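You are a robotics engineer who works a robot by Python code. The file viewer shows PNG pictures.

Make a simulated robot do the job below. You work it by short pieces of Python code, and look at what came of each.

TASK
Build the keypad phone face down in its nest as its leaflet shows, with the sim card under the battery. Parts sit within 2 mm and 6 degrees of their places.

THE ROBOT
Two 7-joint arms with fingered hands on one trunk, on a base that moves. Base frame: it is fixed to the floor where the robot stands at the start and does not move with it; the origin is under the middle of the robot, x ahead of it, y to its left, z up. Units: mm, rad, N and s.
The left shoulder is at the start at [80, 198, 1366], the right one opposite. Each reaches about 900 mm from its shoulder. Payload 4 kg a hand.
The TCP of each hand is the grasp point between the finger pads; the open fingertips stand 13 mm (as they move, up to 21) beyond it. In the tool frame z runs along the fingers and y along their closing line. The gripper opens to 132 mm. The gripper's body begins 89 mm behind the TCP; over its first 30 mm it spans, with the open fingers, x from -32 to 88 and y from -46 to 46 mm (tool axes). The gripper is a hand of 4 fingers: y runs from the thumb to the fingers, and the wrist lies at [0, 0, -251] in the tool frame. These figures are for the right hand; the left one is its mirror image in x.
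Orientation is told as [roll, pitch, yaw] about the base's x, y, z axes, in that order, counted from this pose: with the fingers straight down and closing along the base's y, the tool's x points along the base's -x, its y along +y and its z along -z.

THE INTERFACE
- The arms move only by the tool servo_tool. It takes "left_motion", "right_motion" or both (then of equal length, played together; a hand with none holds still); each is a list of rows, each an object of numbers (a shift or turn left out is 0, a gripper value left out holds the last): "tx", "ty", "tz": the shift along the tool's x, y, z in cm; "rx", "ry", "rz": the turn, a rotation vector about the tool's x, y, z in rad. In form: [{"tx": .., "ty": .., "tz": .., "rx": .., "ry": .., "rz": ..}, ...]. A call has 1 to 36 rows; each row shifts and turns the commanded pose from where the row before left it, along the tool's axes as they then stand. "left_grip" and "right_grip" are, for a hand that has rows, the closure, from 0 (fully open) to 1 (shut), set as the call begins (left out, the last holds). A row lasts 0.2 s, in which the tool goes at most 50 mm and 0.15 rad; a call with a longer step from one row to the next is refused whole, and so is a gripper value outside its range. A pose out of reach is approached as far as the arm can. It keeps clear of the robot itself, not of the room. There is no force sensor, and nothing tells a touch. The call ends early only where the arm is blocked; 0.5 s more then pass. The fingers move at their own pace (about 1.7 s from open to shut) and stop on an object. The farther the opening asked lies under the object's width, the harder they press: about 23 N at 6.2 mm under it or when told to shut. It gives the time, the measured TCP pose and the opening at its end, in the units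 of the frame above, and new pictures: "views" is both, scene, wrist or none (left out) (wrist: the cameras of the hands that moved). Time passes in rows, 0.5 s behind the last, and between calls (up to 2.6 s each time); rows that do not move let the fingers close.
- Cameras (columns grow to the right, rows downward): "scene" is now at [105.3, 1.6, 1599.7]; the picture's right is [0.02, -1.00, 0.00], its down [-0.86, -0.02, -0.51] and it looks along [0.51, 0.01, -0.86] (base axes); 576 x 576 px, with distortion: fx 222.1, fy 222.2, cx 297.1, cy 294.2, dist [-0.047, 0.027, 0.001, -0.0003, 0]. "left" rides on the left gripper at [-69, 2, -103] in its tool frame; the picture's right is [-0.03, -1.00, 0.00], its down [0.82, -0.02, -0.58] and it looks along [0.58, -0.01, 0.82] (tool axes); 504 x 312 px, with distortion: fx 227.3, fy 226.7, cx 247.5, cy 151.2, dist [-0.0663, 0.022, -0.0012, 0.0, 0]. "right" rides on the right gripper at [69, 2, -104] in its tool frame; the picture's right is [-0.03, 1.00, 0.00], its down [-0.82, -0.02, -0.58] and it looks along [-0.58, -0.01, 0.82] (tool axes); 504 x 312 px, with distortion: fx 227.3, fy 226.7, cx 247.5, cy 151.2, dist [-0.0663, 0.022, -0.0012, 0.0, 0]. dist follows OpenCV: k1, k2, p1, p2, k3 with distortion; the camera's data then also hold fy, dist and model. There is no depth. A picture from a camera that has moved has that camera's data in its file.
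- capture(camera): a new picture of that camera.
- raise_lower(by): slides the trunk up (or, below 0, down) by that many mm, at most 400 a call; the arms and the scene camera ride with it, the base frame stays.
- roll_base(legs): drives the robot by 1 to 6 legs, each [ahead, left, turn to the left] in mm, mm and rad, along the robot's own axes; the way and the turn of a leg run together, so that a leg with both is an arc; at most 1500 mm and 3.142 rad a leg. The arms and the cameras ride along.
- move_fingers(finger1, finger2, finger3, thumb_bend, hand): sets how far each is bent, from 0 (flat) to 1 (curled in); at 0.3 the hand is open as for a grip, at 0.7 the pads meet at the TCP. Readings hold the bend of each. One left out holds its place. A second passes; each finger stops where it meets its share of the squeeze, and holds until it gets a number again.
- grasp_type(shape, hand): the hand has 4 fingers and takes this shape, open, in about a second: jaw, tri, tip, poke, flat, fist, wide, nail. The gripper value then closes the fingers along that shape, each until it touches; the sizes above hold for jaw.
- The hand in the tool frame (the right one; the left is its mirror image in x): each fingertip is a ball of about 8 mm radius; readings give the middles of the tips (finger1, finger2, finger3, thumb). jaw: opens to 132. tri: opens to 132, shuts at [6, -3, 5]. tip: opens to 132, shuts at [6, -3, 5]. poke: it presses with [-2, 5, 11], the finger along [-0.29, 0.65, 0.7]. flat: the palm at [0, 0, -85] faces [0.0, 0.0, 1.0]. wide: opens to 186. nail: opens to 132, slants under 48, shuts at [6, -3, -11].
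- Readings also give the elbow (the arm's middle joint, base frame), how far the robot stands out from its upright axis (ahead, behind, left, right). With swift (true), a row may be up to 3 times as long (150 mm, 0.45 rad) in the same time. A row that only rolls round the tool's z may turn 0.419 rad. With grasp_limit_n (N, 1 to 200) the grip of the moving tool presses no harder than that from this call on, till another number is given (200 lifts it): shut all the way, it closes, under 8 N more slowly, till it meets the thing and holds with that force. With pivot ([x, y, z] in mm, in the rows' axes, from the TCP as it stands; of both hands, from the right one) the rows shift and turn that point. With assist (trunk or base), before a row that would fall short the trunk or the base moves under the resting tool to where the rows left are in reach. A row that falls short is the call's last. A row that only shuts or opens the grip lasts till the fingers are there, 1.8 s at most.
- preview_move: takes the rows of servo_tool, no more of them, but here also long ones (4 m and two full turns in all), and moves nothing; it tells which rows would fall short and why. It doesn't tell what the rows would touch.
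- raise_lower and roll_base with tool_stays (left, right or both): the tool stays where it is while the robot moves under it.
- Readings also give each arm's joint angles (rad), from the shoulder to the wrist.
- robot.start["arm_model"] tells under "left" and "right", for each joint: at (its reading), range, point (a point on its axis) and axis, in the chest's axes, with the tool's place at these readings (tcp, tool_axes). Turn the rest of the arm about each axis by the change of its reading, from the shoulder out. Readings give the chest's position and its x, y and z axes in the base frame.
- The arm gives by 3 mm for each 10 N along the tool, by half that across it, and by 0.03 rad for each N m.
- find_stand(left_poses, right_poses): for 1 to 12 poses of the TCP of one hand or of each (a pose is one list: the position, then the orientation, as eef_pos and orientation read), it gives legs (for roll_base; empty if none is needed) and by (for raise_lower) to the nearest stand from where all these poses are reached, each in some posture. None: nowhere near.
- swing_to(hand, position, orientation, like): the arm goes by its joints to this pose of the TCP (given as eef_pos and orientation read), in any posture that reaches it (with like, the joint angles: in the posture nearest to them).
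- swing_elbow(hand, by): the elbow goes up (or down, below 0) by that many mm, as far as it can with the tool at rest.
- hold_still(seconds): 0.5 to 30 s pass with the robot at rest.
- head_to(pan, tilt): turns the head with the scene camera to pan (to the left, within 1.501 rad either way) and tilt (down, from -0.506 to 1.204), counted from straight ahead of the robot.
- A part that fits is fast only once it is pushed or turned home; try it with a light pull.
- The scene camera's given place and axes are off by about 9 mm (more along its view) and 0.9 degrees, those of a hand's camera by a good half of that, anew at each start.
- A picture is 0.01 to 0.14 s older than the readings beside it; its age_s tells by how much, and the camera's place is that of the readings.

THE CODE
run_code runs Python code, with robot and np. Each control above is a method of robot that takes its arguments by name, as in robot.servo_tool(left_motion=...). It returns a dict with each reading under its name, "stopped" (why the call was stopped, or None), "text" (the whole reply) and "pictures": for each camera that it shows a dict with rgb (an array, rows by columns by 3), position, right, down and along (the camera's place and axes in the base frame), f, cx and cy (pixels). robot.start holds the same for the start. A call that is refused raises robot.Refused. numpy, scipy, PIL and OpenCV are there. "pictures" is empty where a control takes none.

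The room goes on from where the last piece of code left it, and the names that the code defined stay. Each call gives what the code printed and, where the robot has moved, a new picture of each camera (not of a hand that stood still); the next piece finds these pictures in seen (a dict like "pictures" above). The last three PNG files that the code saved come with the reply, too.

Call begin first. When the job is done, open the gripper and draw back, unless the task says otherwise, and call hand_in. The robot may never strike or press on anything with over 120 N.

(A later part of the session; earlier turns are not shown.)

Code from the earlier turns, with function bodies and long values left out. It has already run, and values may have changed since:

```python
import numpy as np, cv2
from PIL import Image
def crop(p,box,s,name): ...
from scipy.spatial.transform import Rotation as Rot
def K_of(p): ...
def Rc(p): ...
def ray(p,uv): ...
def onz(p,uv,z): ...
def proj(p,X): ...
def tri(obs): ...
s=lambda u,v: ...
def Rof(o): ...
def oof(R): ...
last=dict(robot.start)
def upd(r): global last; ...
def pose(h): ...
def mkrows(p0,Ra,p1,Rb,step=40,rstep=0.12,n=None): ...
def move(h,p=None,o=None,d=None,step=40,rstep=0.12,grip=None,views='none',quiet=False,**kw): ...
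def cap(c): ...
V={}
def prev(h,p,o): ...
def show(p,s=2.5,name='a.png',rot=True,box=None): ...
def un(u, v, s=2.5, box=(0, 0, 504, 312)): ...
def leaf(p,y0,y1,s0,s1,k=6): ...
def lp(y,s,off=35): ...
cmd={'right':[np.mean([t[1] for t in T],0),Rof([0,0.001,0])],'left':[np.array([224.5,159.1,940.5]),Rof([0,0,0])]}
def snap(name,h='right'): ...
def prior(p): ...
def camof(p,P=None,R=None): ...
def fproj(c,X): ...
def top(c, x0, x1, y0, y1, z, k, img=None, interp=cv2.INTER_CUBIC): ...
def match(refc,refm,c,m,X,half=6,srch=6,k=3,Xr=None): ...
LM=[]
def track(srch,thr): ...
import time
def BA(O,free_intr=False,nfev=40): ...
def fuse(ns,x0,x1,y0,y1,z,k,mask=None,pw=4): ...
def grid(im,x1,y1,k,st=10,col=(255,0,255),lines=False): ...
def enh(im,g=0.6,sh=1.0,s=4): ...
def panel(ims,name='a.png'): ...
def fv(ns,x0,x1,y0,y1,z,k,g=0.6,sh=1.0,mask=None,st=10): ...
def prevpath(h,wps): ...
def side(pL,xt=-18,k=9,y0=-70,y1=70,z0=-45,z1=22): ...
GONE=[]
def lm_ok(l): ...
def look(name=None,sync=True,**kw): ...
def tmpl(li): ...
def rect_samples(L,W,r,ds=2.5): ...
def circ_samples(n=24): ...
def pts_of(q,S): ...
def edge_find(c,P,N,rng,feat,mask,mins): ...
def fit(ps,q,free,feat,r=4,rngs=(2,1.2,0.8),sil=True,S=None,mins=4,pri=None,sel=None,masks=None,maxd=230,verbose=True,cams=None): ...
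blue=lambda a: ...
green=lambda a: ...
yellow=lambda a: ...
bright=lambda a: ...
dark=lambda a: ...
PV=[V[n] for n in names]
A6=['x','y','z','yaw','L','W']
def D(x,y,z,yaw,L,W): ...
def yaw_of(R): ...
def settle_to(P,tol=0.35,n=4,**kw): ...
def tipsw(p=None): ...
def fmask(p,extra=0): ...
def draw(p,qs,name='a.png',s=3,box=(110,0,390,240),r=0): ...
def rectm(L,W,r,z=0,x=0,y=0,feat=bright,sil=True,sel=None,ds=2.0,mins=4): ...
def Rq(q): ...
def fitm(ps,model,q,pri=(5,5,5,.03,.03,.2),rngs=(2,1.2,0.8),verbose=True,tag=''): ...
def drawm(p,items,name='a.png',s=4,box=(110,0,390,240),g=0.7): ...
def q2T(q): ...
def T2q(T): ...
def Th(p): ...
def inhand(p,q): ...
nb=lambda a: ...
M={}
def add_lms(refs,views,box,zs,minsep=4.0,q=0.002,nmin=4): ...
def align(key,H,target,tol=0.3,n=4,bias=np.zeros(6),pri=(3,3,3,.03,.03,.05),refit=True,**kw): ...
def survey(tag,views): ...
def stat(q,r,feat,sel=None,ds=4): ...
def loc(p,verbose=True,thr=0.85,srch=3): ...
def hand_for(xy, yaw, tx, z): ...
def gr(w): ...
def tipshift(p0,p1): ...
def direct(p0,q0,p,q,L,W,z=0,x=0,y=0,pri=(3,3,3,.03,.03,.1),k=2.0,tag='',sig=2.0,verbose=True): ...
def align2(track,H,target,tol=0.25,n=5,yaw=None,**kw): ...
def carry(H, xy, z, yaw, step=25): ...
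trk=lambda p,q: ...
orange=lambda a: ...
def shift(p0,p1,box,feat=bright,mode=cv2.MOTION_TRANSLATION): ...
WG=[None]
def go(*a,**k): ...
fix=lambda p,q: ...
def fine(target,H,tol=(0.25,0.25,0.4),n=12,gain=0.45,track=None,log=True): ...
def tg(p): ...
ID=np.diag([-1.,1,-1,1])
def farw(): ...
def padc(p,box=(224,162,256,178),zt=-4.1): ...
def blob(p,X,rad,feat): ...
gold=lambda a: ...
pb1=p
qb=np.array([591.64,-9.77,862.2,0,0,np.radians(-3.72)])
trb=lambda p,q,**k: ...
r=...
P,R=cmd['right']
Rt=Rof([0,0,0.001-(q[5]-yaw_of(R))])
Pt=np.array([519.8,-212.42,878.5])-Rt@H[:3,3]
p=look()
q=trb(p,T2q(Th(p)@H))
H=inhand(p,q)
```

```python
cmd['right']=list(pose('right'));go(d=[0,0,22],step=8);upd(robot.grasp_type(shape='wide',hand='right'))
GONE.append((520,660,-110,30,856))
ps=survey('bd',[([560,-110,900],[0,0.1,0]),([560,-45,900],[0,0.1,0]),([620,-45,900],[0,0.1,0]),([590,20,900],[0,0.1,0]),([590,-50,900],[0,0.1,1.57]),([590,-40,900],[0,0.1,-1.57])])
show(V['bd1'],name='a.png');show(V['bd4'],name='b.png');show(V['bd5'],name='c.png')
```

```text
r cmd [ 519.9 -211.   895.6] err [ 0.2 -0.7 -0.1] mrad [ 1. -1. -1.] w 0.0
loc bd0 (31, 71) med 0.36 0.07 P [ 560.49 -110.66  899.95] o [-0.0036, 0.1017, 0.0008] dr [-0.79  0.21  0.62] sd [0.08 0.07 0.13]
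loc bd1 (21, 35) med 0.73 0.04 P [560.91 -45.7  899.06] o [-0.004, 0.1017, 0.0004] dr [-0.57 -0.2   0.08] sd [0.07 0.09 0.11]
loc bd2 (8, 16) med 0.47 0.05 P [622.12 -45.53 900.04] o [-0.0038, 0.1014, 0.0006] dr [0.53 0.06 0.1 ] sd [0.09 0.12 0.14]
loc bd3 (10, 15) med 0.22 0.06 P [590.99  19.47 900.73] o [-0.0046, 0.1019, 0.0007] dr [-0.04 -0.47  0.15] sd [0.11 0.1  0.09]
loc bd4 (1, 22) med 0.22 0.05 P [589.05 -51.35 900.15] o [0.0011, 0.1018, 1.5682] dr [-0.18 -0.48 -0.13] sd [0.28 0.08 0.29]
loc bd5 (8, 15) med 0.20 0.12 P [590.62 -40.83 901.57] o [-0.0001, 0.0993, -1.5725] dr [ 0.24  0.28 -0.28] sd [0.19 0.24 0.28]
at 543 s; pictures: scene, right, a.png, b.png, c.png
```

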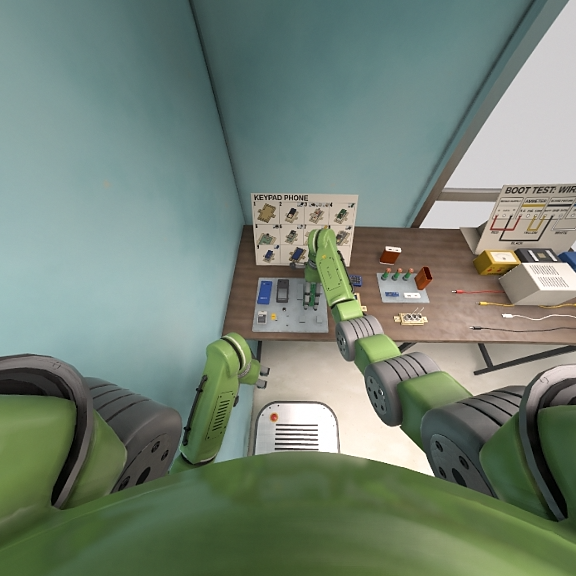

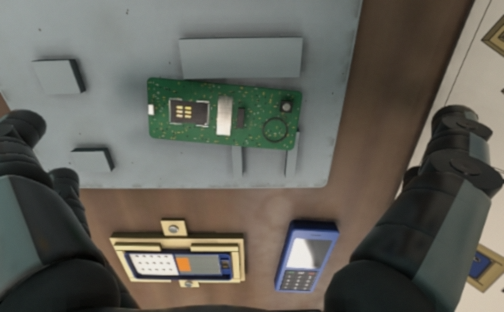

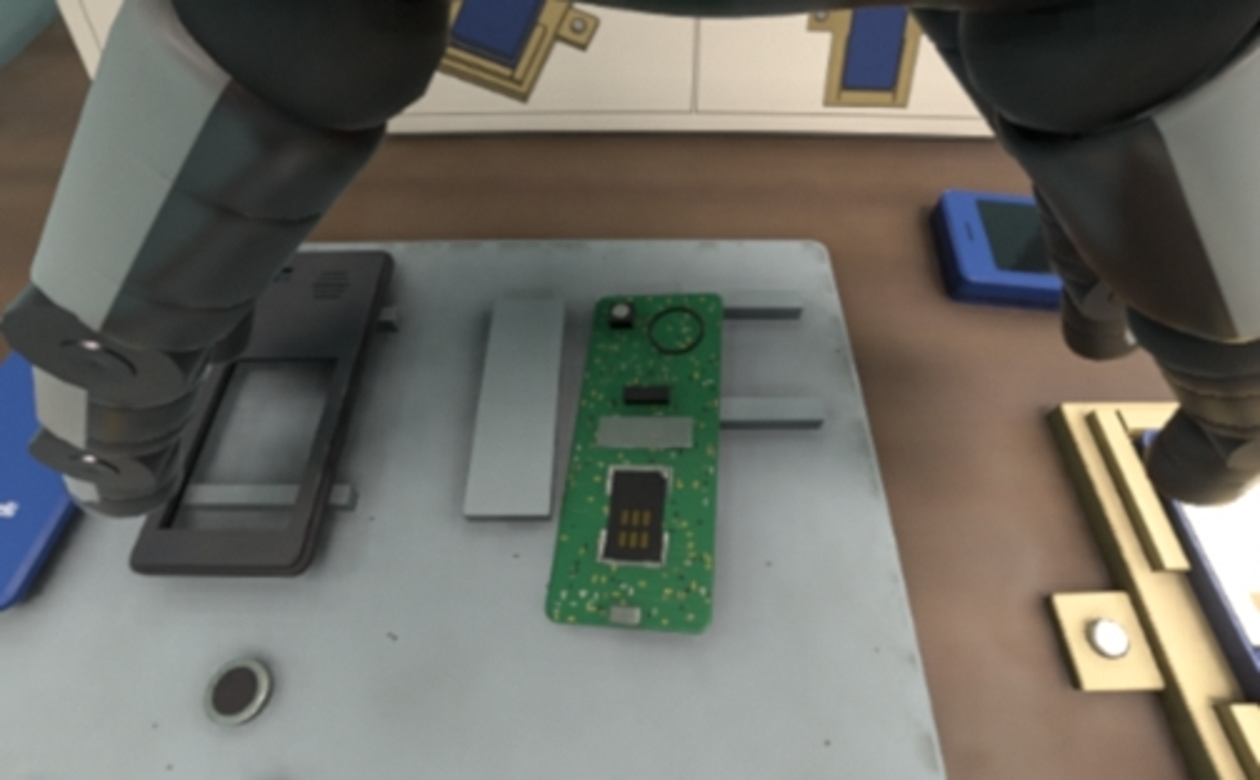

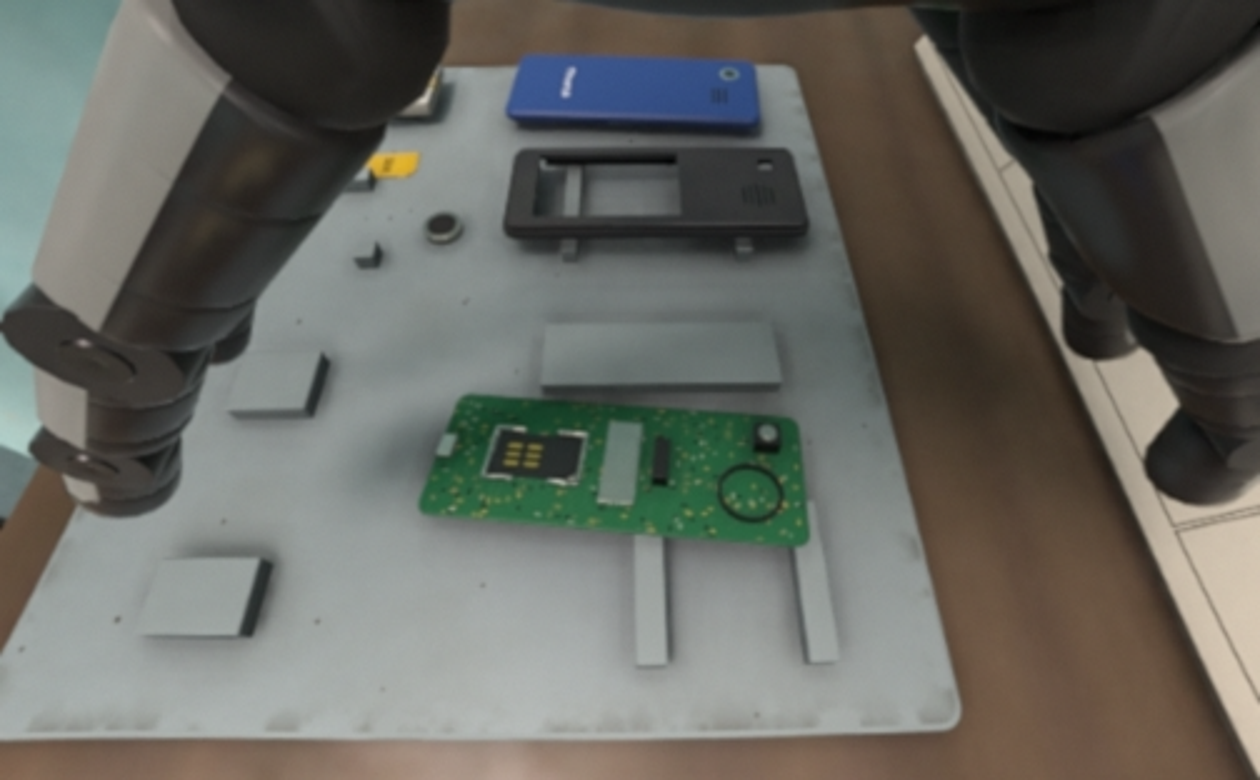

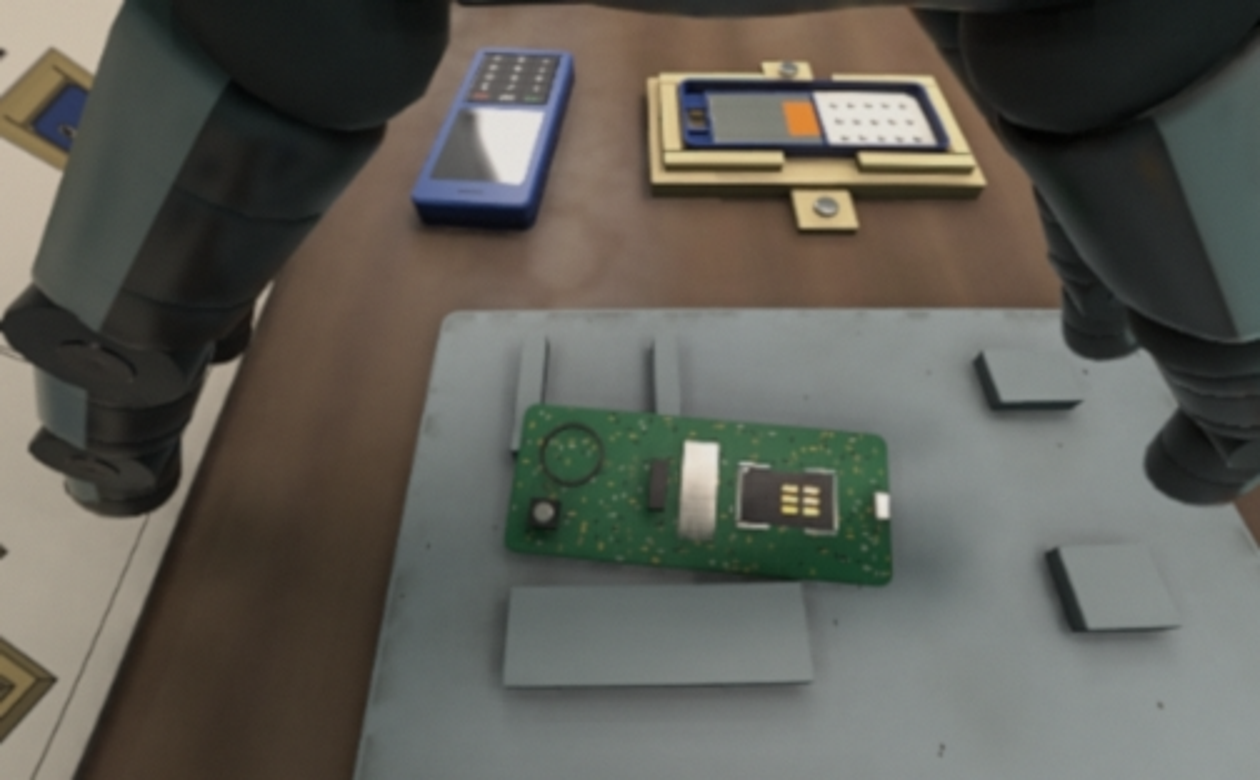

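```python
c=camof(V['bd1']);cs=np.array([onz(c,un(*a),860) for a in [(596,295),(723,293),(712,634),(545,626)]]);print(cs)
ctr=cs.mean(0);yy=np.arctan2(*((cs[0]+cs[1]-cs[2]-cs[3])[[1,0]]))
M['boardL']=[rectm(108,43.97,5,feat=dark)]
qb2=fitm(ps,M['board'],[ctr[0],ctr[1],860,0,0,yy],pri=(5,5,5,.2,.2,.2),rngs=(4,3,2,1.2),tag='chroma')
qb2=fitm(ps,M['boardL'],qb2,pri=(5,5,5,.2,.2,.2),rngs=(1.5,1),tag='lum')
for pp in ps[1:]: direct(pb1,qb,pp,qb2+[0,0,.4,0,0,0],100,40,pri=(3,3,3,.1,.1,.1),tag=pp['name'])
print(np.array([[54,22,0],[54,-22,0],[-54,-22,0],[-54,22,0]])@Rq(qb2).T+qb2[:3])
Image.fromarray(fv([p['name'] for p in ps],500,660,-112,20,860.45,7,0.9)).save('a.png')
```

```text
[[632.11 -26.19 860.  ]
 [632.93 -69.89 860.  ]
 [522.75 -58.29 860.  ]
 [524.98 -16.54 860.  ]]
chroma [578.15 -42.07 859.31 -10.03  -0.8   -5.96] sd [0.03 0.03 0.03 0.17 0.06 0.03] n 427 med 0.23
lum [578.14 -41.94 859.56 -10.26  -0.95  -5.9 ] sd [0.03 0.02 0.03 0.13 0.05 0.03] n 458 med 0.17
bd1 [578.12 -41.65 859.1  -10.73  -0.85  -5.75] ncc 0.867 sd [0.08 0.02 0.19 0.25 0.14 0.04]
bd2 [577.8  -41.61 860.62 -13.34   1.06  -5.93] ncc 0.720 sd [0.03 0.02 0.2  0.31 0.23 0.04]
bd3 [577.96 -42.54 858.77 -13.14  -1.    -6.05] ncc 0.838 sd [0.03 0.07 0.15 0.31 0.16 0.07]
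bd4 [577.   -41.4  859.54 -10.56  -1.34  -6.35] ncc 0.643 sd [0.03 0.05 0.11 0.18 0.15 0.07]
bd5 [577.31 -41.61 859.48 -12.66  -1.2   -5.89] ncc 0.638 sd [0.03 0.05 0.12 0.54 0.21 0.09]
[[634.13 -25.97 856.53]
 [629.55 -69.02 864.37]
 [522.14 -57.92 862.58]
 [526.72 -14.87 854.74]]
at 543 s; pictures: a.png
```

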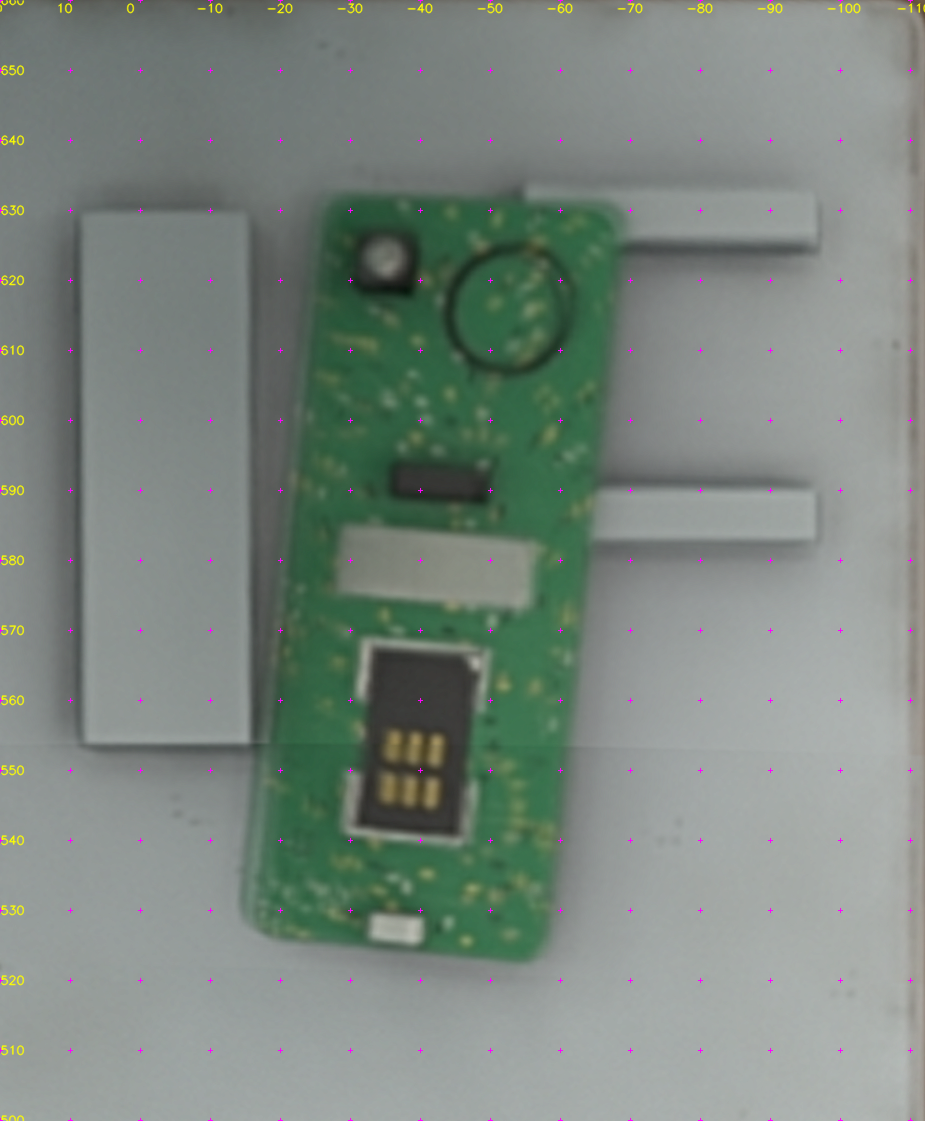

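```python
for l in LM:
    if not lm_ok(l): l['n']=0
GONE.clear()
n0=len(LM);t=time.time()
bn=[p['name'] for p in ps]
add_lms(['bd1','bd2','bd3','bd4','bd0'],bn,(440,665,-115,30),[854.5,860.45],nmin=3,q=0.001)
Rb=Rq(qb2)
for l in LM[n0:]:
    u=Rb.T@(l['X']-qb2[:3])
    if (abs(u[0])<61 and abs(u[1])<29) or not(853.5<l['X'][2]<861.5): l['n']=0
print([l['X'].round(1).tolist() for l in LM[n0:] if l['n']],time.time()-t)
for p in ps: loc(p)
qb2=fitm(ps,M['boardL'],qb2,pri=(5,5,5,.2,.2,.2),rngs=(1.5,1),tag='lum')
```

```text
new 120
[[625.4, -95.5, 858.3], [582.9, -96.1, 858.0], [661.4, -110.8, 854.4], [497.7, -84.8, 854.9], [541.4, -75.7, 854.6], [544.0, -6.5, 855.0], [628.9, -14.0, 860.7]] 26.441658973693848
loc bd0 (35, 71) med 0.30 0.07 P [ 560.5  -110.68  899.88] o [-0.0038, 0.1017, 0.0007] dr [-0.78  0.19  0.55] sd [0.07 0.07 0.11]
loc bd1 (27, 35) med 0.24 0.04 P [560.91 -45.7  899.06] o [-0.004, 0.1017, 0.0004] dr [-0.58 -0.2   0.08] sd [0.07 0.08 0.1 ]
loc bd2 (11, 16) med 0.44 0.05 P [622.12 -45.55 900.01] o [-0.0038, 0.1015, 0.0007] dr [0.53 0.04 0.07] sd [0.09 0.1  0.13]
loc bd3 (14, 15) med 0.23 0.06 P [590.94  19.46 900.74] o [-0.0046, 0.1019, 0.0004] dr [-0.09 -0.48  0.16] sd [0.08 0.1  0.08]
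loc bd4 (6, 22) med 0.32 0.04 P [589.5  -51.34 900.66] o [0.0009, 0.1018, 1.5683] dr [ 0.28 -0.47  0.38] sd [0.13 0.07 0.18]
loc bd5 (11, 15) med 0.23 0.12 P [590.6  -40.8  901.61] o [-0.0001, 0.0993, -1.5725] dr [ 0.22  0.32 -0.24] sd [0.14 0.19 0.23]
lum [578.08 -41.99 859.63  -9.51  -0.96  -5.89] sd [0.03 0.02 0.03 0.12 0.04 0.03] n 465 med 0.14
at 543 s; pictures: none, as the robot has not moved
```

```python
qb2[3]=np.radians(-9.8);Rb=Rq(qb2)
Rh=Rof(np.radians([-8.1,0.5,-5.9]));Xg=qb2[:3]+Rb@[-41,0,0]
Ph=Xg-Rh@[-18,0,-3.7];print(Ph,'left nail',Ph+Rh@[-18,24.3,-2.2],'right nail',Ph+Rh@[-18,-24.3,-2.2],'near left',Ph+Rh@[18,24.3,-2.2])
Ph[2]+=854.45-(Ph+Rh@[-18,24.3,-2.2])[2];print(Ph)
go([540,-40,900],[0,0,-0.8]);go(Ph+[0,0,35],Rh);upd(robot.grasp_type(shape='nail',hand='right'))
go(grip=gr(41),grasp_limit_n=200);go(pad=2,quiet=True);p=look()
go(Ph+[0,0,8],step=6);p,_,_=fine(Ph+[0,0,8],ID,tol=(0.7,0.5,1));p0=p
direct(pb1,qb,p,qb2+[0,0,.4,0,0,0],100,40,pri=(3,3,3,.1,.1,.1),tag='board')
drawm(p,[(M['board'],qb2)])
```

```text
[519.31 -36.45 855.44] left nail [539.71 -14.06 854.03] right nail [534.83 -61.93 860.88] near left [503.9  -10.36 854.35]
[519.31 -36.45 855.85]
r cmd [540. -40. 900.] err [-0.1 -1.2 -1.2] mrad [-3. -4. -4.] w 185.9
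r cmd [519.31 -36.45 890.85] err [-0.01  0.05  0.35] mrad [ 2.  4. -4.] w 185.9
r cmd [519.31 -36.45 890.85] err [-0.01  0.05  0.35] mrad [ 2.  4. -4.] w 41.4
loc v187 (10, 10) med 0.22 0.08 P [519.61 -37.21 891.19] o [-0.139, 0.0129, -0.107] dr [ 0.3  -0.75 -0.21] sd [0.09 0.1  0.11]
r cmd [519.31 -36.45 863.85] err [-0.91  0.25  0.25] mrad [-0. -1. -0.] w 41.4
0 err [-0.12  0.59 -0.26]  41.4
1 err [-0.15  0.56 -0.24] cmd [0.   0.26 0.  ] got [ 0.03  0.02 -0.03] 41.4
2 err [-0.13  0.57 -0.23] cmd [0.   0.25 0.  ] got [-0.02 -0.01 -0.  ] 41.4
3 err [-0.11  0.56 -0.25] cmd [0.   0.26 0.  ] got [-0.02  0.    0.01] 41.4
4 err [-0.08  0.05 -0.58] cmd [0.   0.25 0.  ] got [-0.03  0.51  0.33] 41.4
part [519.39 -36.5  864.43] [-8.    0.73 -6.15] hand [519.39 -36.5  864.43] nlm (2, 10)
board [579.11 -41.88 859.62  -9.65  -1.2   -5.85] ncc 0.838 sd [0.19 0.06 0.18 0.16 0.09 0.04]
at 558 s; pictures: scene, right, a.png
```

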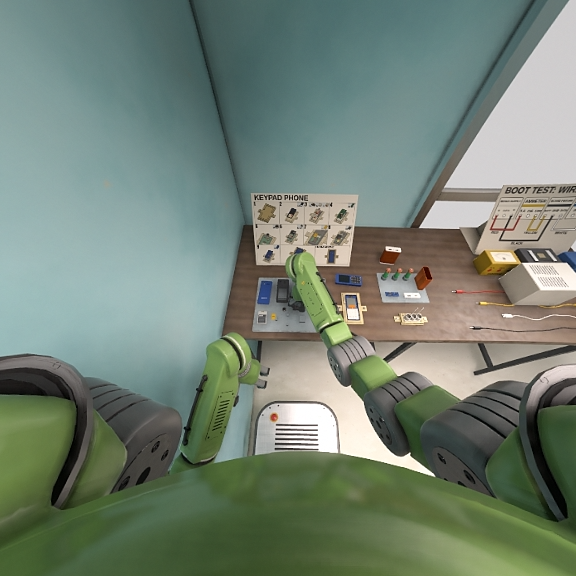

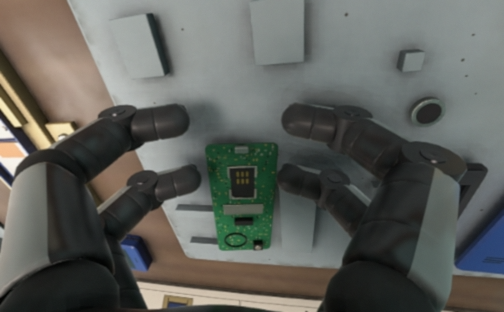

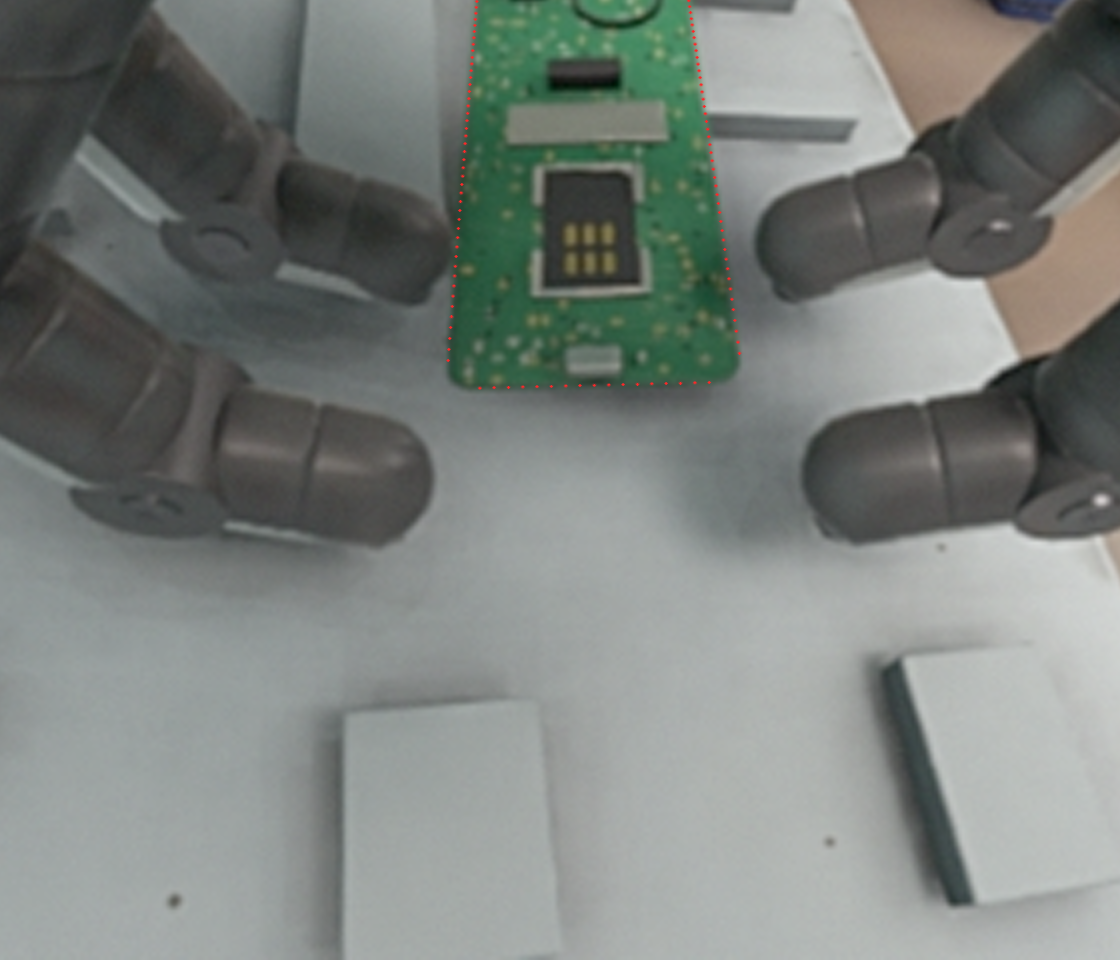

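```python
go(Ph+[0,0,1.5],step=2);p=look();print(tipshift(p0,p).round(2).tolist())
p,_,_=fine(Ph-[0,0,0.15],ID,tol=(1,0.6,0.3),n=6);print(tipshift(p0,p).round(2).tolist());p1=p
trb=lambda p,q,**k:direct(pb1,qb,p,q,100,40,tag='board',pri=(3,3,3,.1,.1,.1),**k)
q=trb(p,qb2+[1,0,0,0,0,0]);print(inhand(p,q)[:3,3])
r=go(grip=gr(34.5),grasp_limit_n=4);r=go(pad=4,quiet=True);p=look();q=trb(p,q);H=inhand(p,q);print(H[:3,3],r['right_width'],r['right_fingertips'])
drawm(p,[(M['board'],q)])
```

```text
r cmd [519.31 -36.45 857.35] err [-0.21  1.05 -2.35] mrad [-0.  0.  0.] w 41.4
loc v193 (1, 10) med 0.07 0.04 P [519.33 -36.38 856.64] o [-0.1388, 0.0126, -0.1077] dr [ 0.25 -0.45  0.83] sd [0.18 0.11 0.11]
[[0.01, 0.01], [0.36, -0.04], [0.02, 0.05], [0.01, 0.07]]
0 err [-0.02 -0.05 -0.93]  41.4
1 err [-0.03 -0.08 -0.95] cmd [ 0.    0.   -0.42] got [0.01 0.03 0.02] 41.4
2 err [ 0.11 -0.59 -0.31] cmd [ 0.    0.   -0.43] got [-0.14  0.51 -0.64] 41.4
3 err [ 0.11 -0.62 -0.29] cmd [ 0.   -0.27 -0.14] got [-0.    0.02 -0.02] 41.4
4 err [ 0.13 -0.16  0.17] cmd [ 0.   -0.28 -0.13] got [-0.02 -0.46 -0.46] 41.4
part [519.18 -36.29 855.53] [-7.95  0.7  -6.14] hand [519.18 -36.29 855.53] nlm (1, 10)
[[-0.05, 0.02], [0.48, 0.13], [0.0, 0.02], [0.01, 0.01]]
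board [578.99 -41.9  859.66  -9.9   -1.25  -5.82] ncc 0.799 sd [0.18 0.05 0.16 0.16 0.09 0.04]
[-60.01   0.14  -4.93]
r cmd [519.18 -36.29 855.53] err [-1.38  0.09  0.37] mrad [ 0. -3.  1.] w 35.2
loc v199 (1, 10) med 0.05 0.11 P [519.18 -36.52 855.44] o [-0.1373, 0.0108, -0.107] dr [ 0.04 -0.16  0.57] sd [0.18 0.11 0.11]
board [578.98 -42.47 860.07  -8.81  -1.97  -5.9 ] ncc 0.791 sd [0.19 0.06 0.16 0.17 0.09 0.04]
[-60.04  -0.25  -5.3 ] 35.9 [[18.7, 25.3, -10.9], [-18.7, 26.3, -10.4], [-17.5, -26.3, -10.4], [18.2, -26.0, -10.7]]
at 566 s; pictures: scene, right, a.png
```

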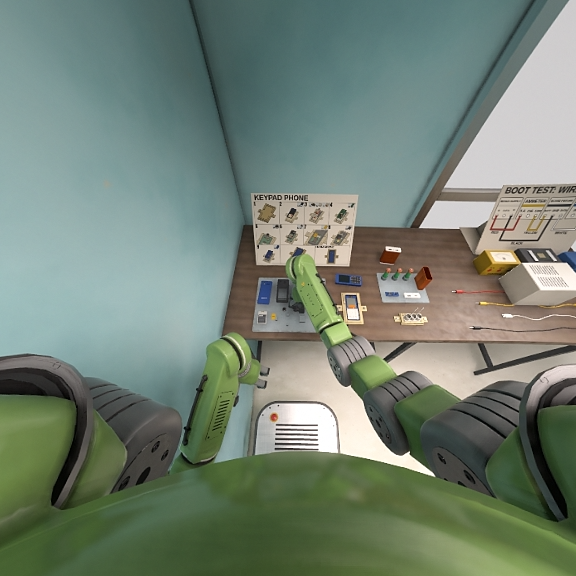

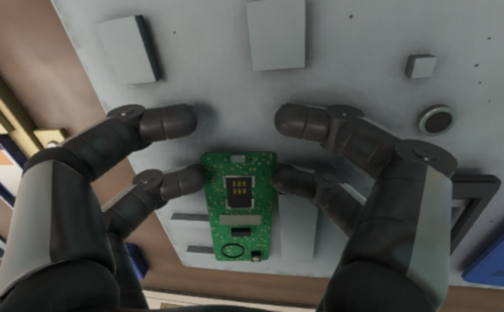

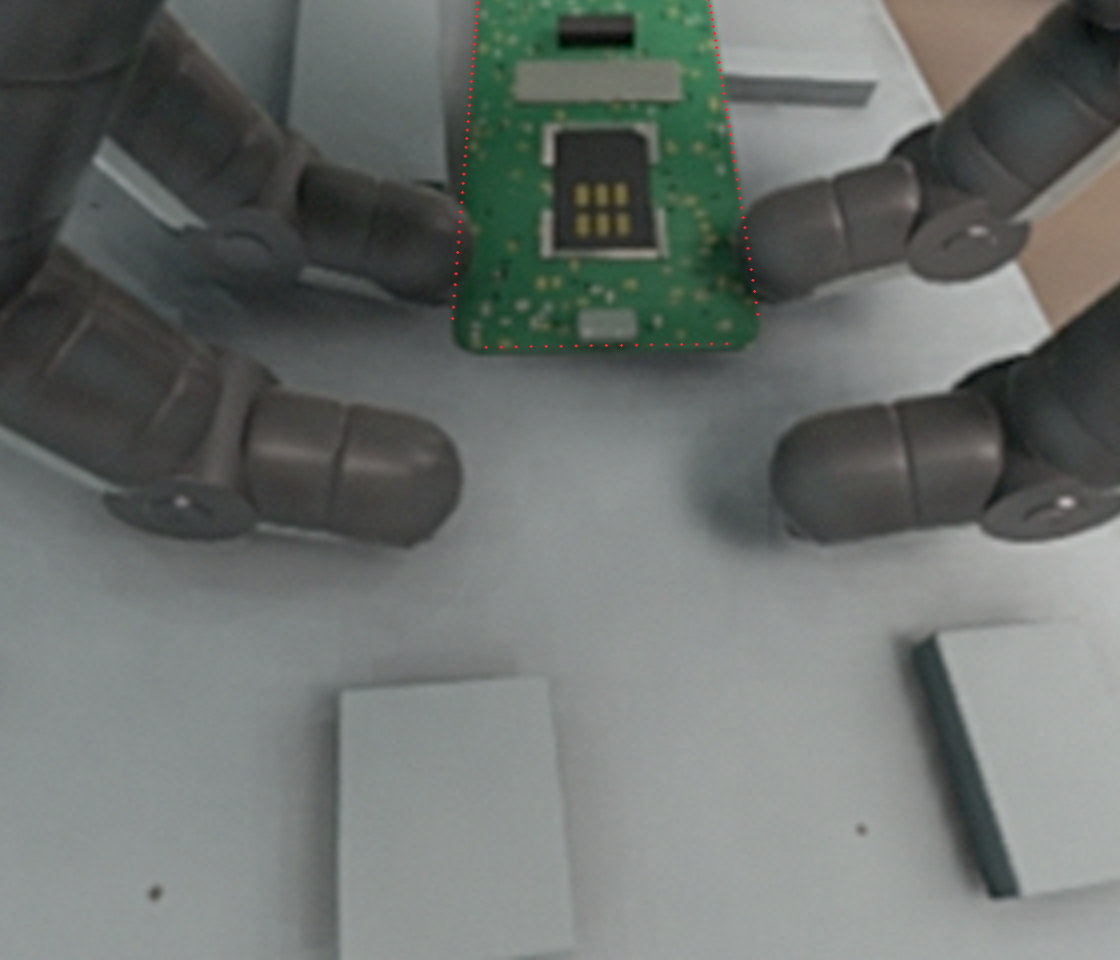

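```python
Gt=np.array([-18,-0.2,-3.4])
P,R=cmd['right'];Gw=P+R@Gt;print(Gw)
Rt=Rof(np.radians([0.7,0.6,-6.1]));Gt_w=Gw+[0,-2,0];Gt_w[2]=862.4
go(Gt_w-Rt@Gt,Rt,step=1,rstep=0.02);p=look()
q=trb(p,np.array([579,-44.5,862.3,0,0,q[5]]));H=inhand(p,q);print(H[:3,3],last['right_fingertips']);drawm(p,[(M['board'],q)],box=(110,60,390,290))
```

```text
[537.15 -38.18 858.64]
r cmd [519.24 -38.02 859.19] err [-0.54  0.12  0.11] mrad [-9. -1.  1.] w 35.8
loc v200 (2, 9) med 0.10 0.07 P [518.92 -37.57 859.39] o [0.004, 0.0079, -0.1059] dr [-0.2  -0.04  0.17] sd [0.15 0.1  0.1 ]
board [578.71 -44.58 862.37   0.31   0.11  -6.15] ncc 0.763 sd [0.2  0.04 0.17 0.16 0.08 0.04]
[-60.18  -0.64  -3.46] [[18.7, 25.3, -10.9], [-18.7, 26.3, -10.4], [-17.5, -26.3, -10.4], [18.2, -26.0, -10.7]]
at 569 s; pictures: scene, right, a.png
```

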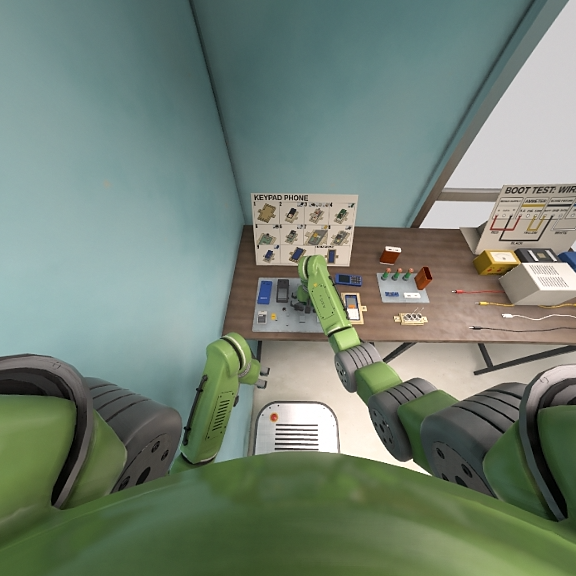

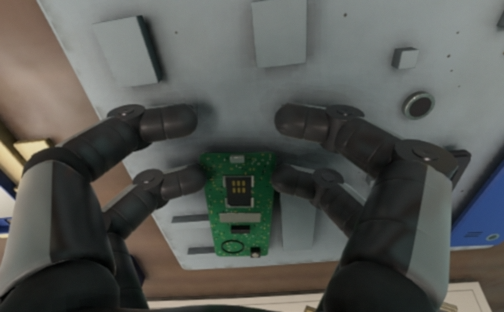

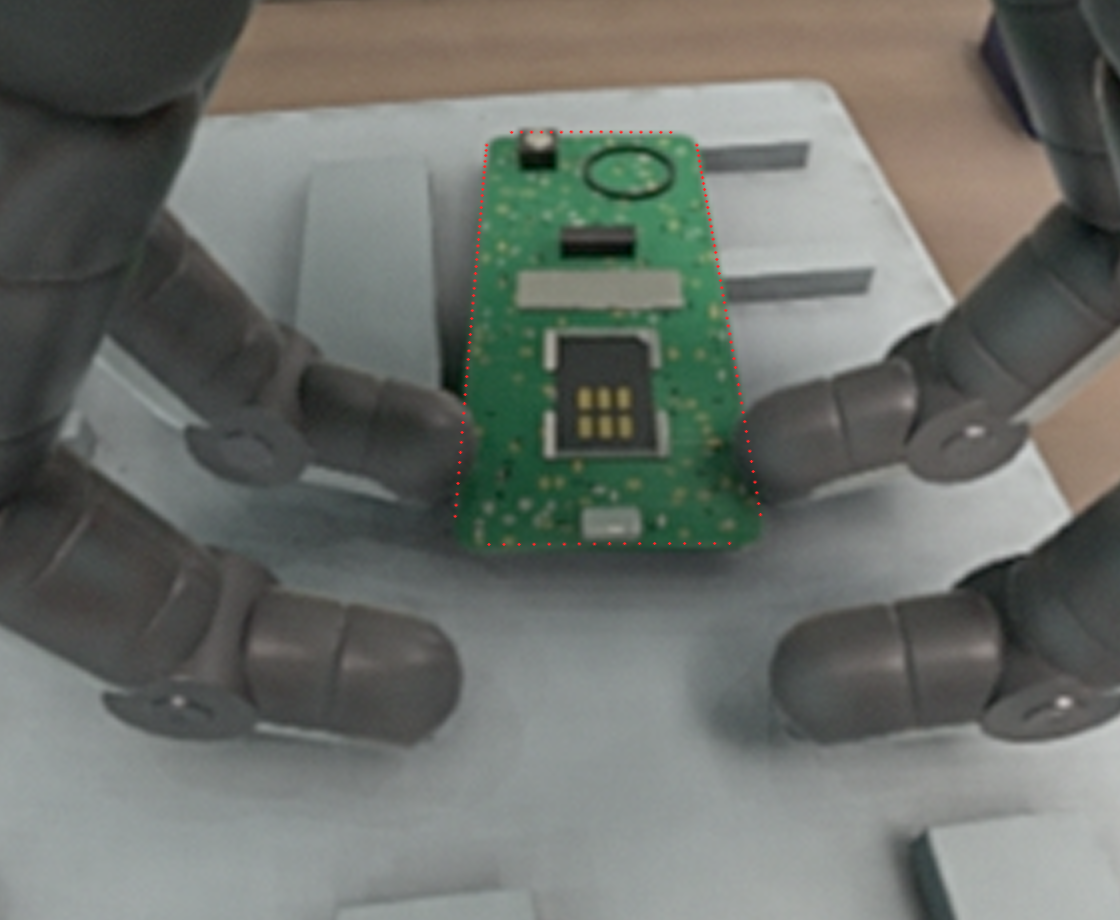

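```python
def place_hand(H,qt):
    T=q2T(np.array(qt,float))@np.linalg.inv(H);return T[:3,3],T[:3,:3]
P,R=cmd['right'];Rz=Rot.from_rotvec([0,0,-q[5]]).as_matrix();Pt=np.array([590.5,-76,q[2]])+Rz@(P-q[:3])
go((P+Pt)/2,Rot.from_rotvec([0,0,-q[5]/2]).as_matrix()@R,step=2,rstep=0.01);p=look();q=trb(p,T2q(Th(p)@H));H=inhand(p,q);print(H[:3,3])
P,R=cmd['right'];Rz=Rot.from_rotvec([0,0,-q[5]]).as_matrix();Pt=np.array([591,-76,862.3])+Rz@(P-q[:3])
go(Pt,Rz@R,step=2,rstep=0.01);p=look();q=trb(p,T2q(Th(p)@H));H=inhand(p,q);print(H[:3,3]);drawm(p,[(M['board'],q)],box=(110,60,390,290))
```

```text
r cmd [524.61 -56.5  859.39] err [ 1.59  0.5  -0.29] mrad [ 1. -1.  4.] w 35.8
loc v201 (3, 11) med 0.33 0.07 P [525.43 -56.83 858.57] o [0.005, 0.0066, -0.0477] dr [-0.85 -0.96 -0.23] sd [0.12 0.1  0.13]
board [585.83 -60.33 861.82   0.06  -0.72  -2.77] ncc 0.765 sd [0.2  0.03 0.17 0.16 0.09 0.04]
[-60.48  -0.59  -3.65]
r cmd [530.5  -75.43 859.05] err [0.2  0.43 0.65] mrad [-2. -4. -4.] w 35.7
loc v202 (4, 12) med 0.26 0.06 P [530.68 -75.44 859.48] o [0.0037, 0.0032, -0.0026] dr [ 0.04 -0.13 -0.64] sd [0.14 0.15 0.28]
board [591.14 -76.17 862.26  -0.09   0.04  -0.12] ncc 0.763 sd [0.2  0.02 0.17 0.16 0.09 0.04]
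[-60.44  -0.56  -2.98]
at 574 s; pictures: scene, right, a.png
```

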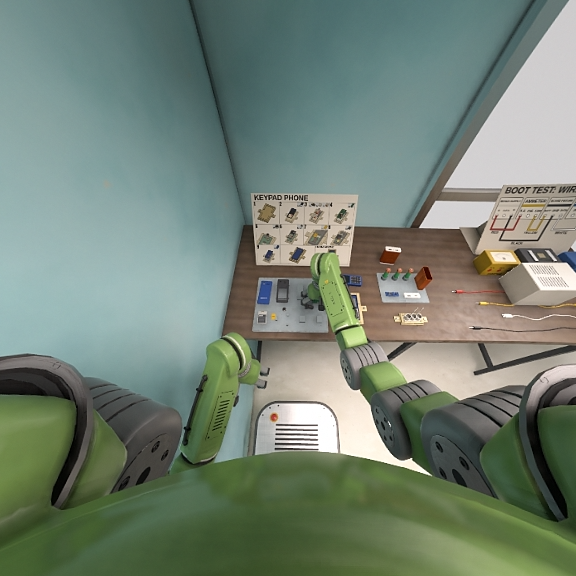

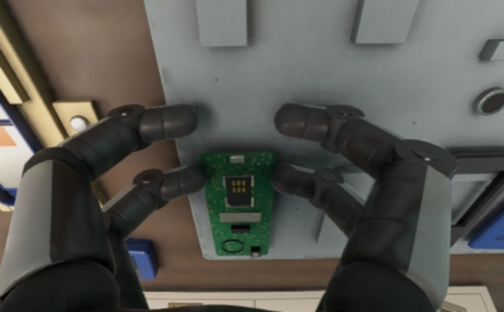

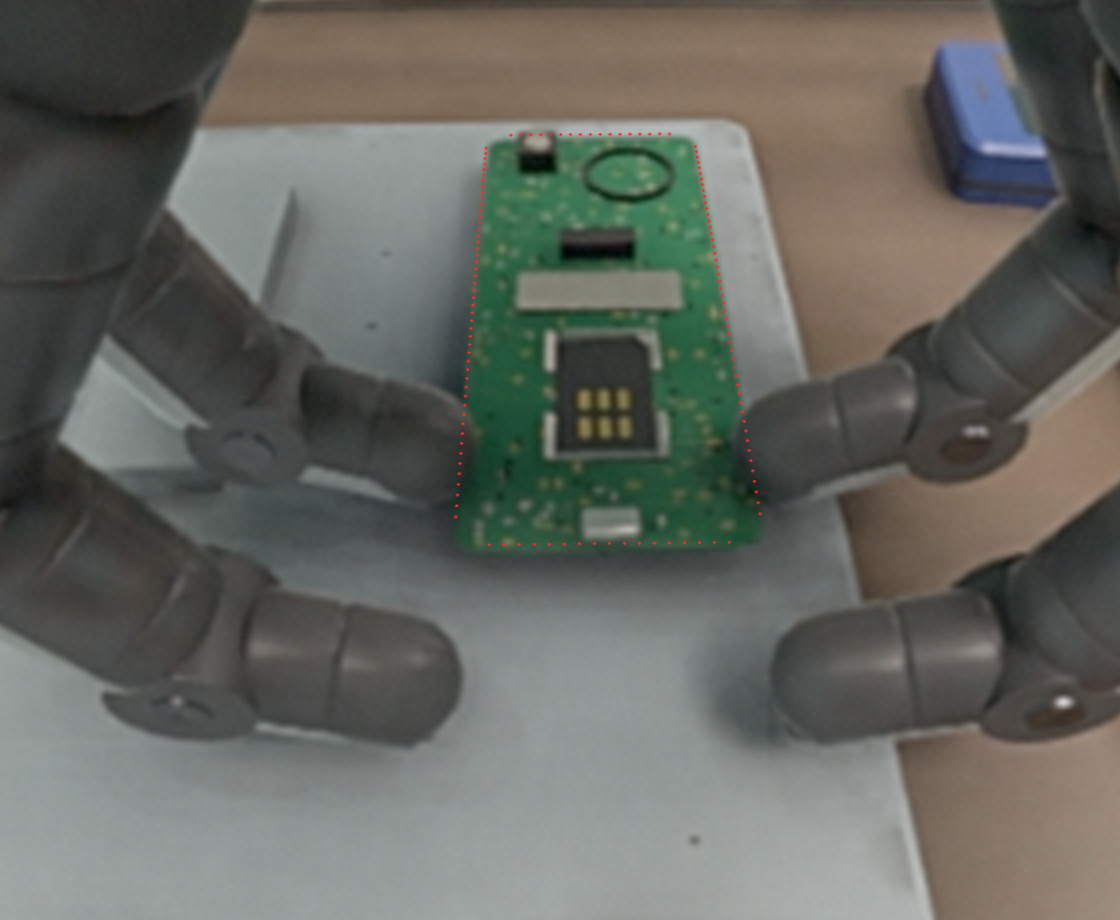

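```python
go(grip=gr(42));go(d=[0,0,14],step=4)
go([591,-76,876],[0,0,0],grip=gr(48.3),step=15,grasp_limit_n=200);go(pad=2,quiet=True);p=look()
q=trb(p,np.array([591,-76,862.2,0,0,0]));ql=fitm([p],M['boardL'],q,pri=(3,3,.01,.001,.001,.1),tag='lum')
go([q[0],q[1],862],step=4);p=look();q=trb(p,q);T_=np.array([q[0],q[1],853.1])
go(T_+[0,0,0.5],step=2);p,_,_=fine(T_,ID,tol=(0.8,0.5,0.4),n=8);q=trb(p,q);print(inhand(p,q)[:3,3],last['right_fingertips'],last['right_width']);drawm(p,[(M['board'],q)]);pb2=p;qb3=q
```

```text
r cmd [530.68 -75.44 859.48] err [-0.08  0.54  0.32] mrad [-1. -0. -0.] w 42.8
r cmd [530.68 -75.44 873.48] err [-0.28  2.04  0.02] mrad [-1. -0. -0.] w 42.8
r cmd [591. -76. 876.] err [ 0.7  0.7 -1.2] mrad [ 3.  5. -4.] w 49.2
loc v203 (5, 14) med 0.25 0.04 P [590.74 -75.94 875.85] o [0.0042, 0.004, -0.003] dr [-0.47 -0.4   0.46] sd [0.08 0.1  0.17]
board [589.56 -77.57 861.77  -0.72  -0.08   1.14] ncc 0.958 sd [0.06 0.02 0.13 0.22 0.11 0.04]
lum [589.45 -77.33 861.77  -0.7   -0.04   1.11] sd [0.07 0.02 0.01 0.06 0.06 0.04] n 96 med 0.12
r cmd [589.56 -77.57 862.  ] err [0.54 1.17 0.3 ] mrad [-1. -1. -1.] w 49.2
loc v204 (3, 14) med 0.32 0.04 P [589.46 -76.91 862.25] o [0.0036, 0.0031, -0.0037] dr [ 0.05 -0.44 -0.28] sd [0.08 0.09 0.18]
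board [589.55 -77.51 862.2   -0.33  -0.21   1.11] ncc 0.972 sd [0.06 0.02 0.11 0.19 0.1  0.04]
r cmd [589.55 -77.51 853.6 ] err [-0.55 -0.69 -0.2 ] mrad [ 1. -0. -0.] w 49.2
0 err [-0.    0.85 -0.63]  49.2
1 err [-0.27 -0.69 -0.1 ] cmd [ 0.    0.38 -0.28] got [ 0.27  1.53 -0.53] 49.1
2 err [-0.23 -0.26  0.  ] cmd [ 0.   -0.31  0.  ] got [-0.04 -0.43 -0.11] 49.4
part [589.78 -77.25 853.1 ] [ 0.15  0.21 -0.21] hand [589.78 -77.25 853.1 ] nlm (3, 14)
board [589.63 -77.58 862.09  -0.01  -0.12   1.12] ncc 0.970 sd [0.06 0.02 0.1  0.17 0.09 0.04]
[ 0.18 -0.31 -8.99] [[18.3, 33.6, -10.2], [-17.8, 32.6, -10.4], [-17.6, -32.9, -10.0], [19.0, -33.4, -10.1]] 49.4
at 587 s; pictures: scene, right, a.png
```

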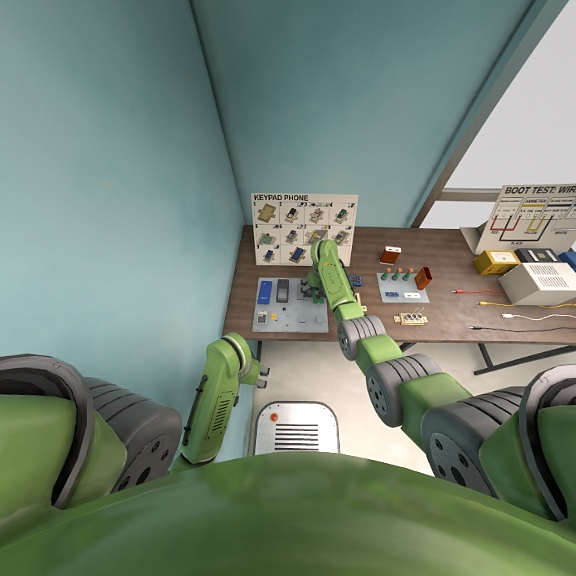

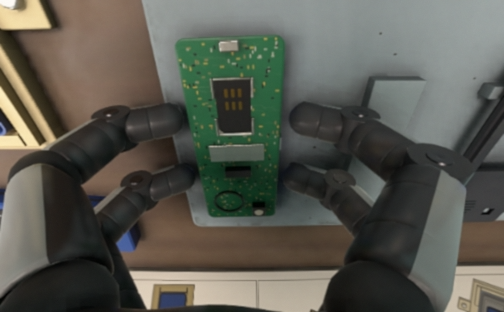

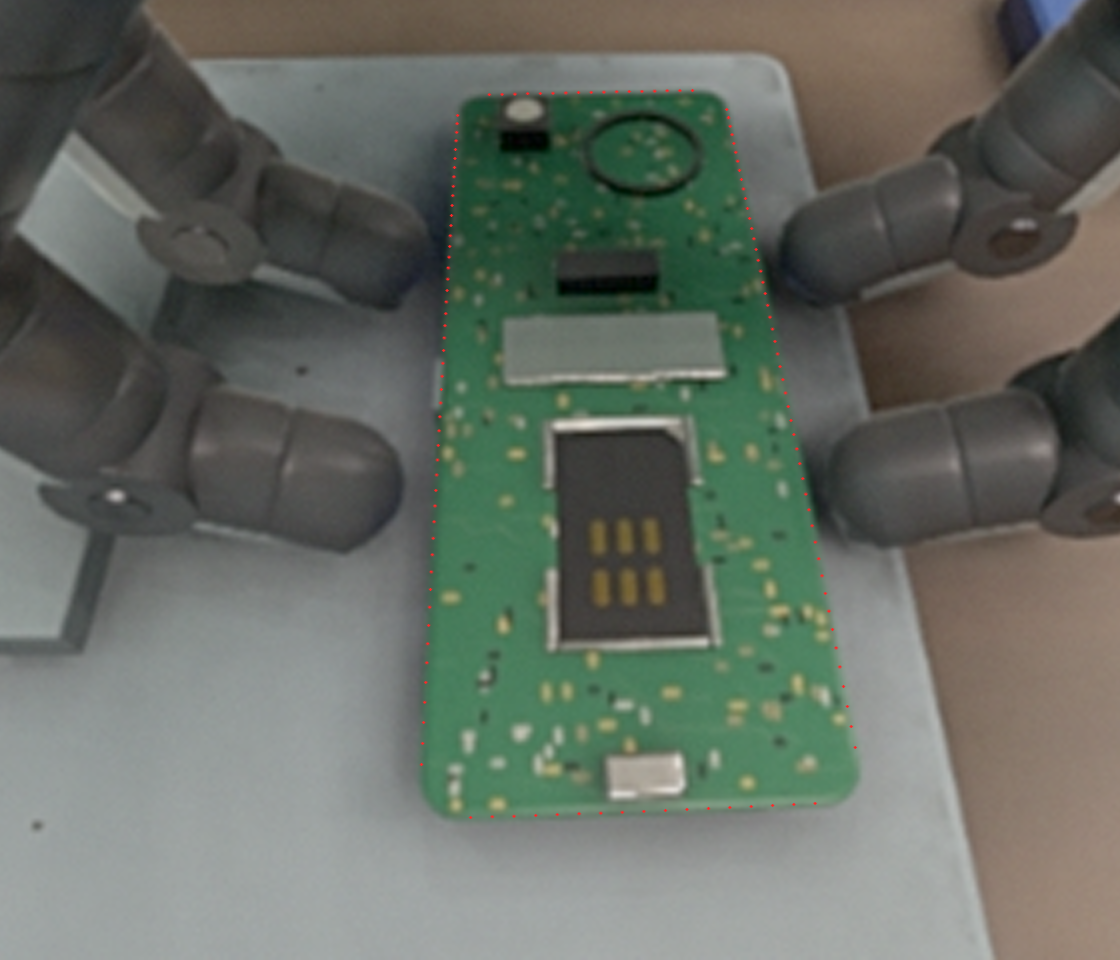

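```python
r=go(grip=gr(41.2),grasp_limit_n=6);r=go(pad=4,quiet=True);p=look();q=trb(p,q);H=inhand(p,q);print(H[:3,3],r['right_width'],r['right_fingertips'])
r=go(d=[0,0,4],step=2);p=look();q=trb(p,T2q(Th(p)@H));H=inhand(p,q);print(H[:3,3])
for d in ([0,8,1],[0,-8,0],[8,0,0],[-8,0,0]):
    r=go(d=d,step=8,quiet=True);p=look(verbose=False);q=trb(p,T2q(Th(p)@H));H=inhand(p,q);print(H[:3,3],r['right_width'])
```

```text
r cmd [589.78 -77.25 853.1 ] err [-0.08 -0.95 -1.8 ] mrad [ 2. -1. -0.] w 42.4
loc v208 (3, 13) med 0.27 0.04 P [589.75 -77.44 852.47] o [0.0046, 0.0031, -0.0033] dr [0.74 0.66 0.39] sd [0.07 0.09 0.16]
board [589.65 -77.43 862.36  -0.07  -0.07   0.27] ncc 0.972 sd [0.06 0.02 0.09 0.17 0.09 0.04]
[ 0.14  0.06 -9.89] 42.6 [[18.0, 28.9, -11.5], [-18.0, 29.4, -11.2], [-18.4, -29.2, -10.9], [19.0, -30.0, -10.8]]
r cmd [589.75 -77.44 856.47] err [-1.15  0.84 -0.57] mrad [-2. -0. -1.] w 42.6
loc v209 (3, 13) med 0.14 0.04 P [589.42 -77.59 856.04] o [0.0046, 0.0035, -0.0032] dr [ 0.08 -0.21 -0.07] sd [0.07 0.09 0.15]
board [589.42 -77.49 864.83   0.16   3.07   0.49] ncc 0.964 sd [0.06 0.02 0.1  0.16 0.08 0.04]
[ 0.04  0.14 -8.79]
board [589.3  -71.31 859.76  -0.32  -0.05  -0.72] ncc 0.975 sd [0.06 0.02 0.1  0.19 0.09 0.04]
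[ 0.13 -1.05 -5.35] 42.6
board [589.46 -75.13 862.17  -0.36  -0.23   0.19] ncc 0.971 sd [0.06 0.02 0.1  0.18 0.09 0.04]
[ 0.01  1.8  -4.98] 42.6
board [595.26 -74.92 865.1    4.08  -3.42   0.61] ncc 0.185 sd [0.05 0.02 0.09 0.18 0.1  0.04]
[ 1.66  2.12 -7.55] 42.6
board [589.28 -75.54 862.22  -0.03  -0.14   0.11] ncc 0.974 sd [0.06 0.02 0.1  0.18 0.09 0.04]
[-0.17  2.19 -5.04] 42.6
at 596 s; pictures: scene, right
```

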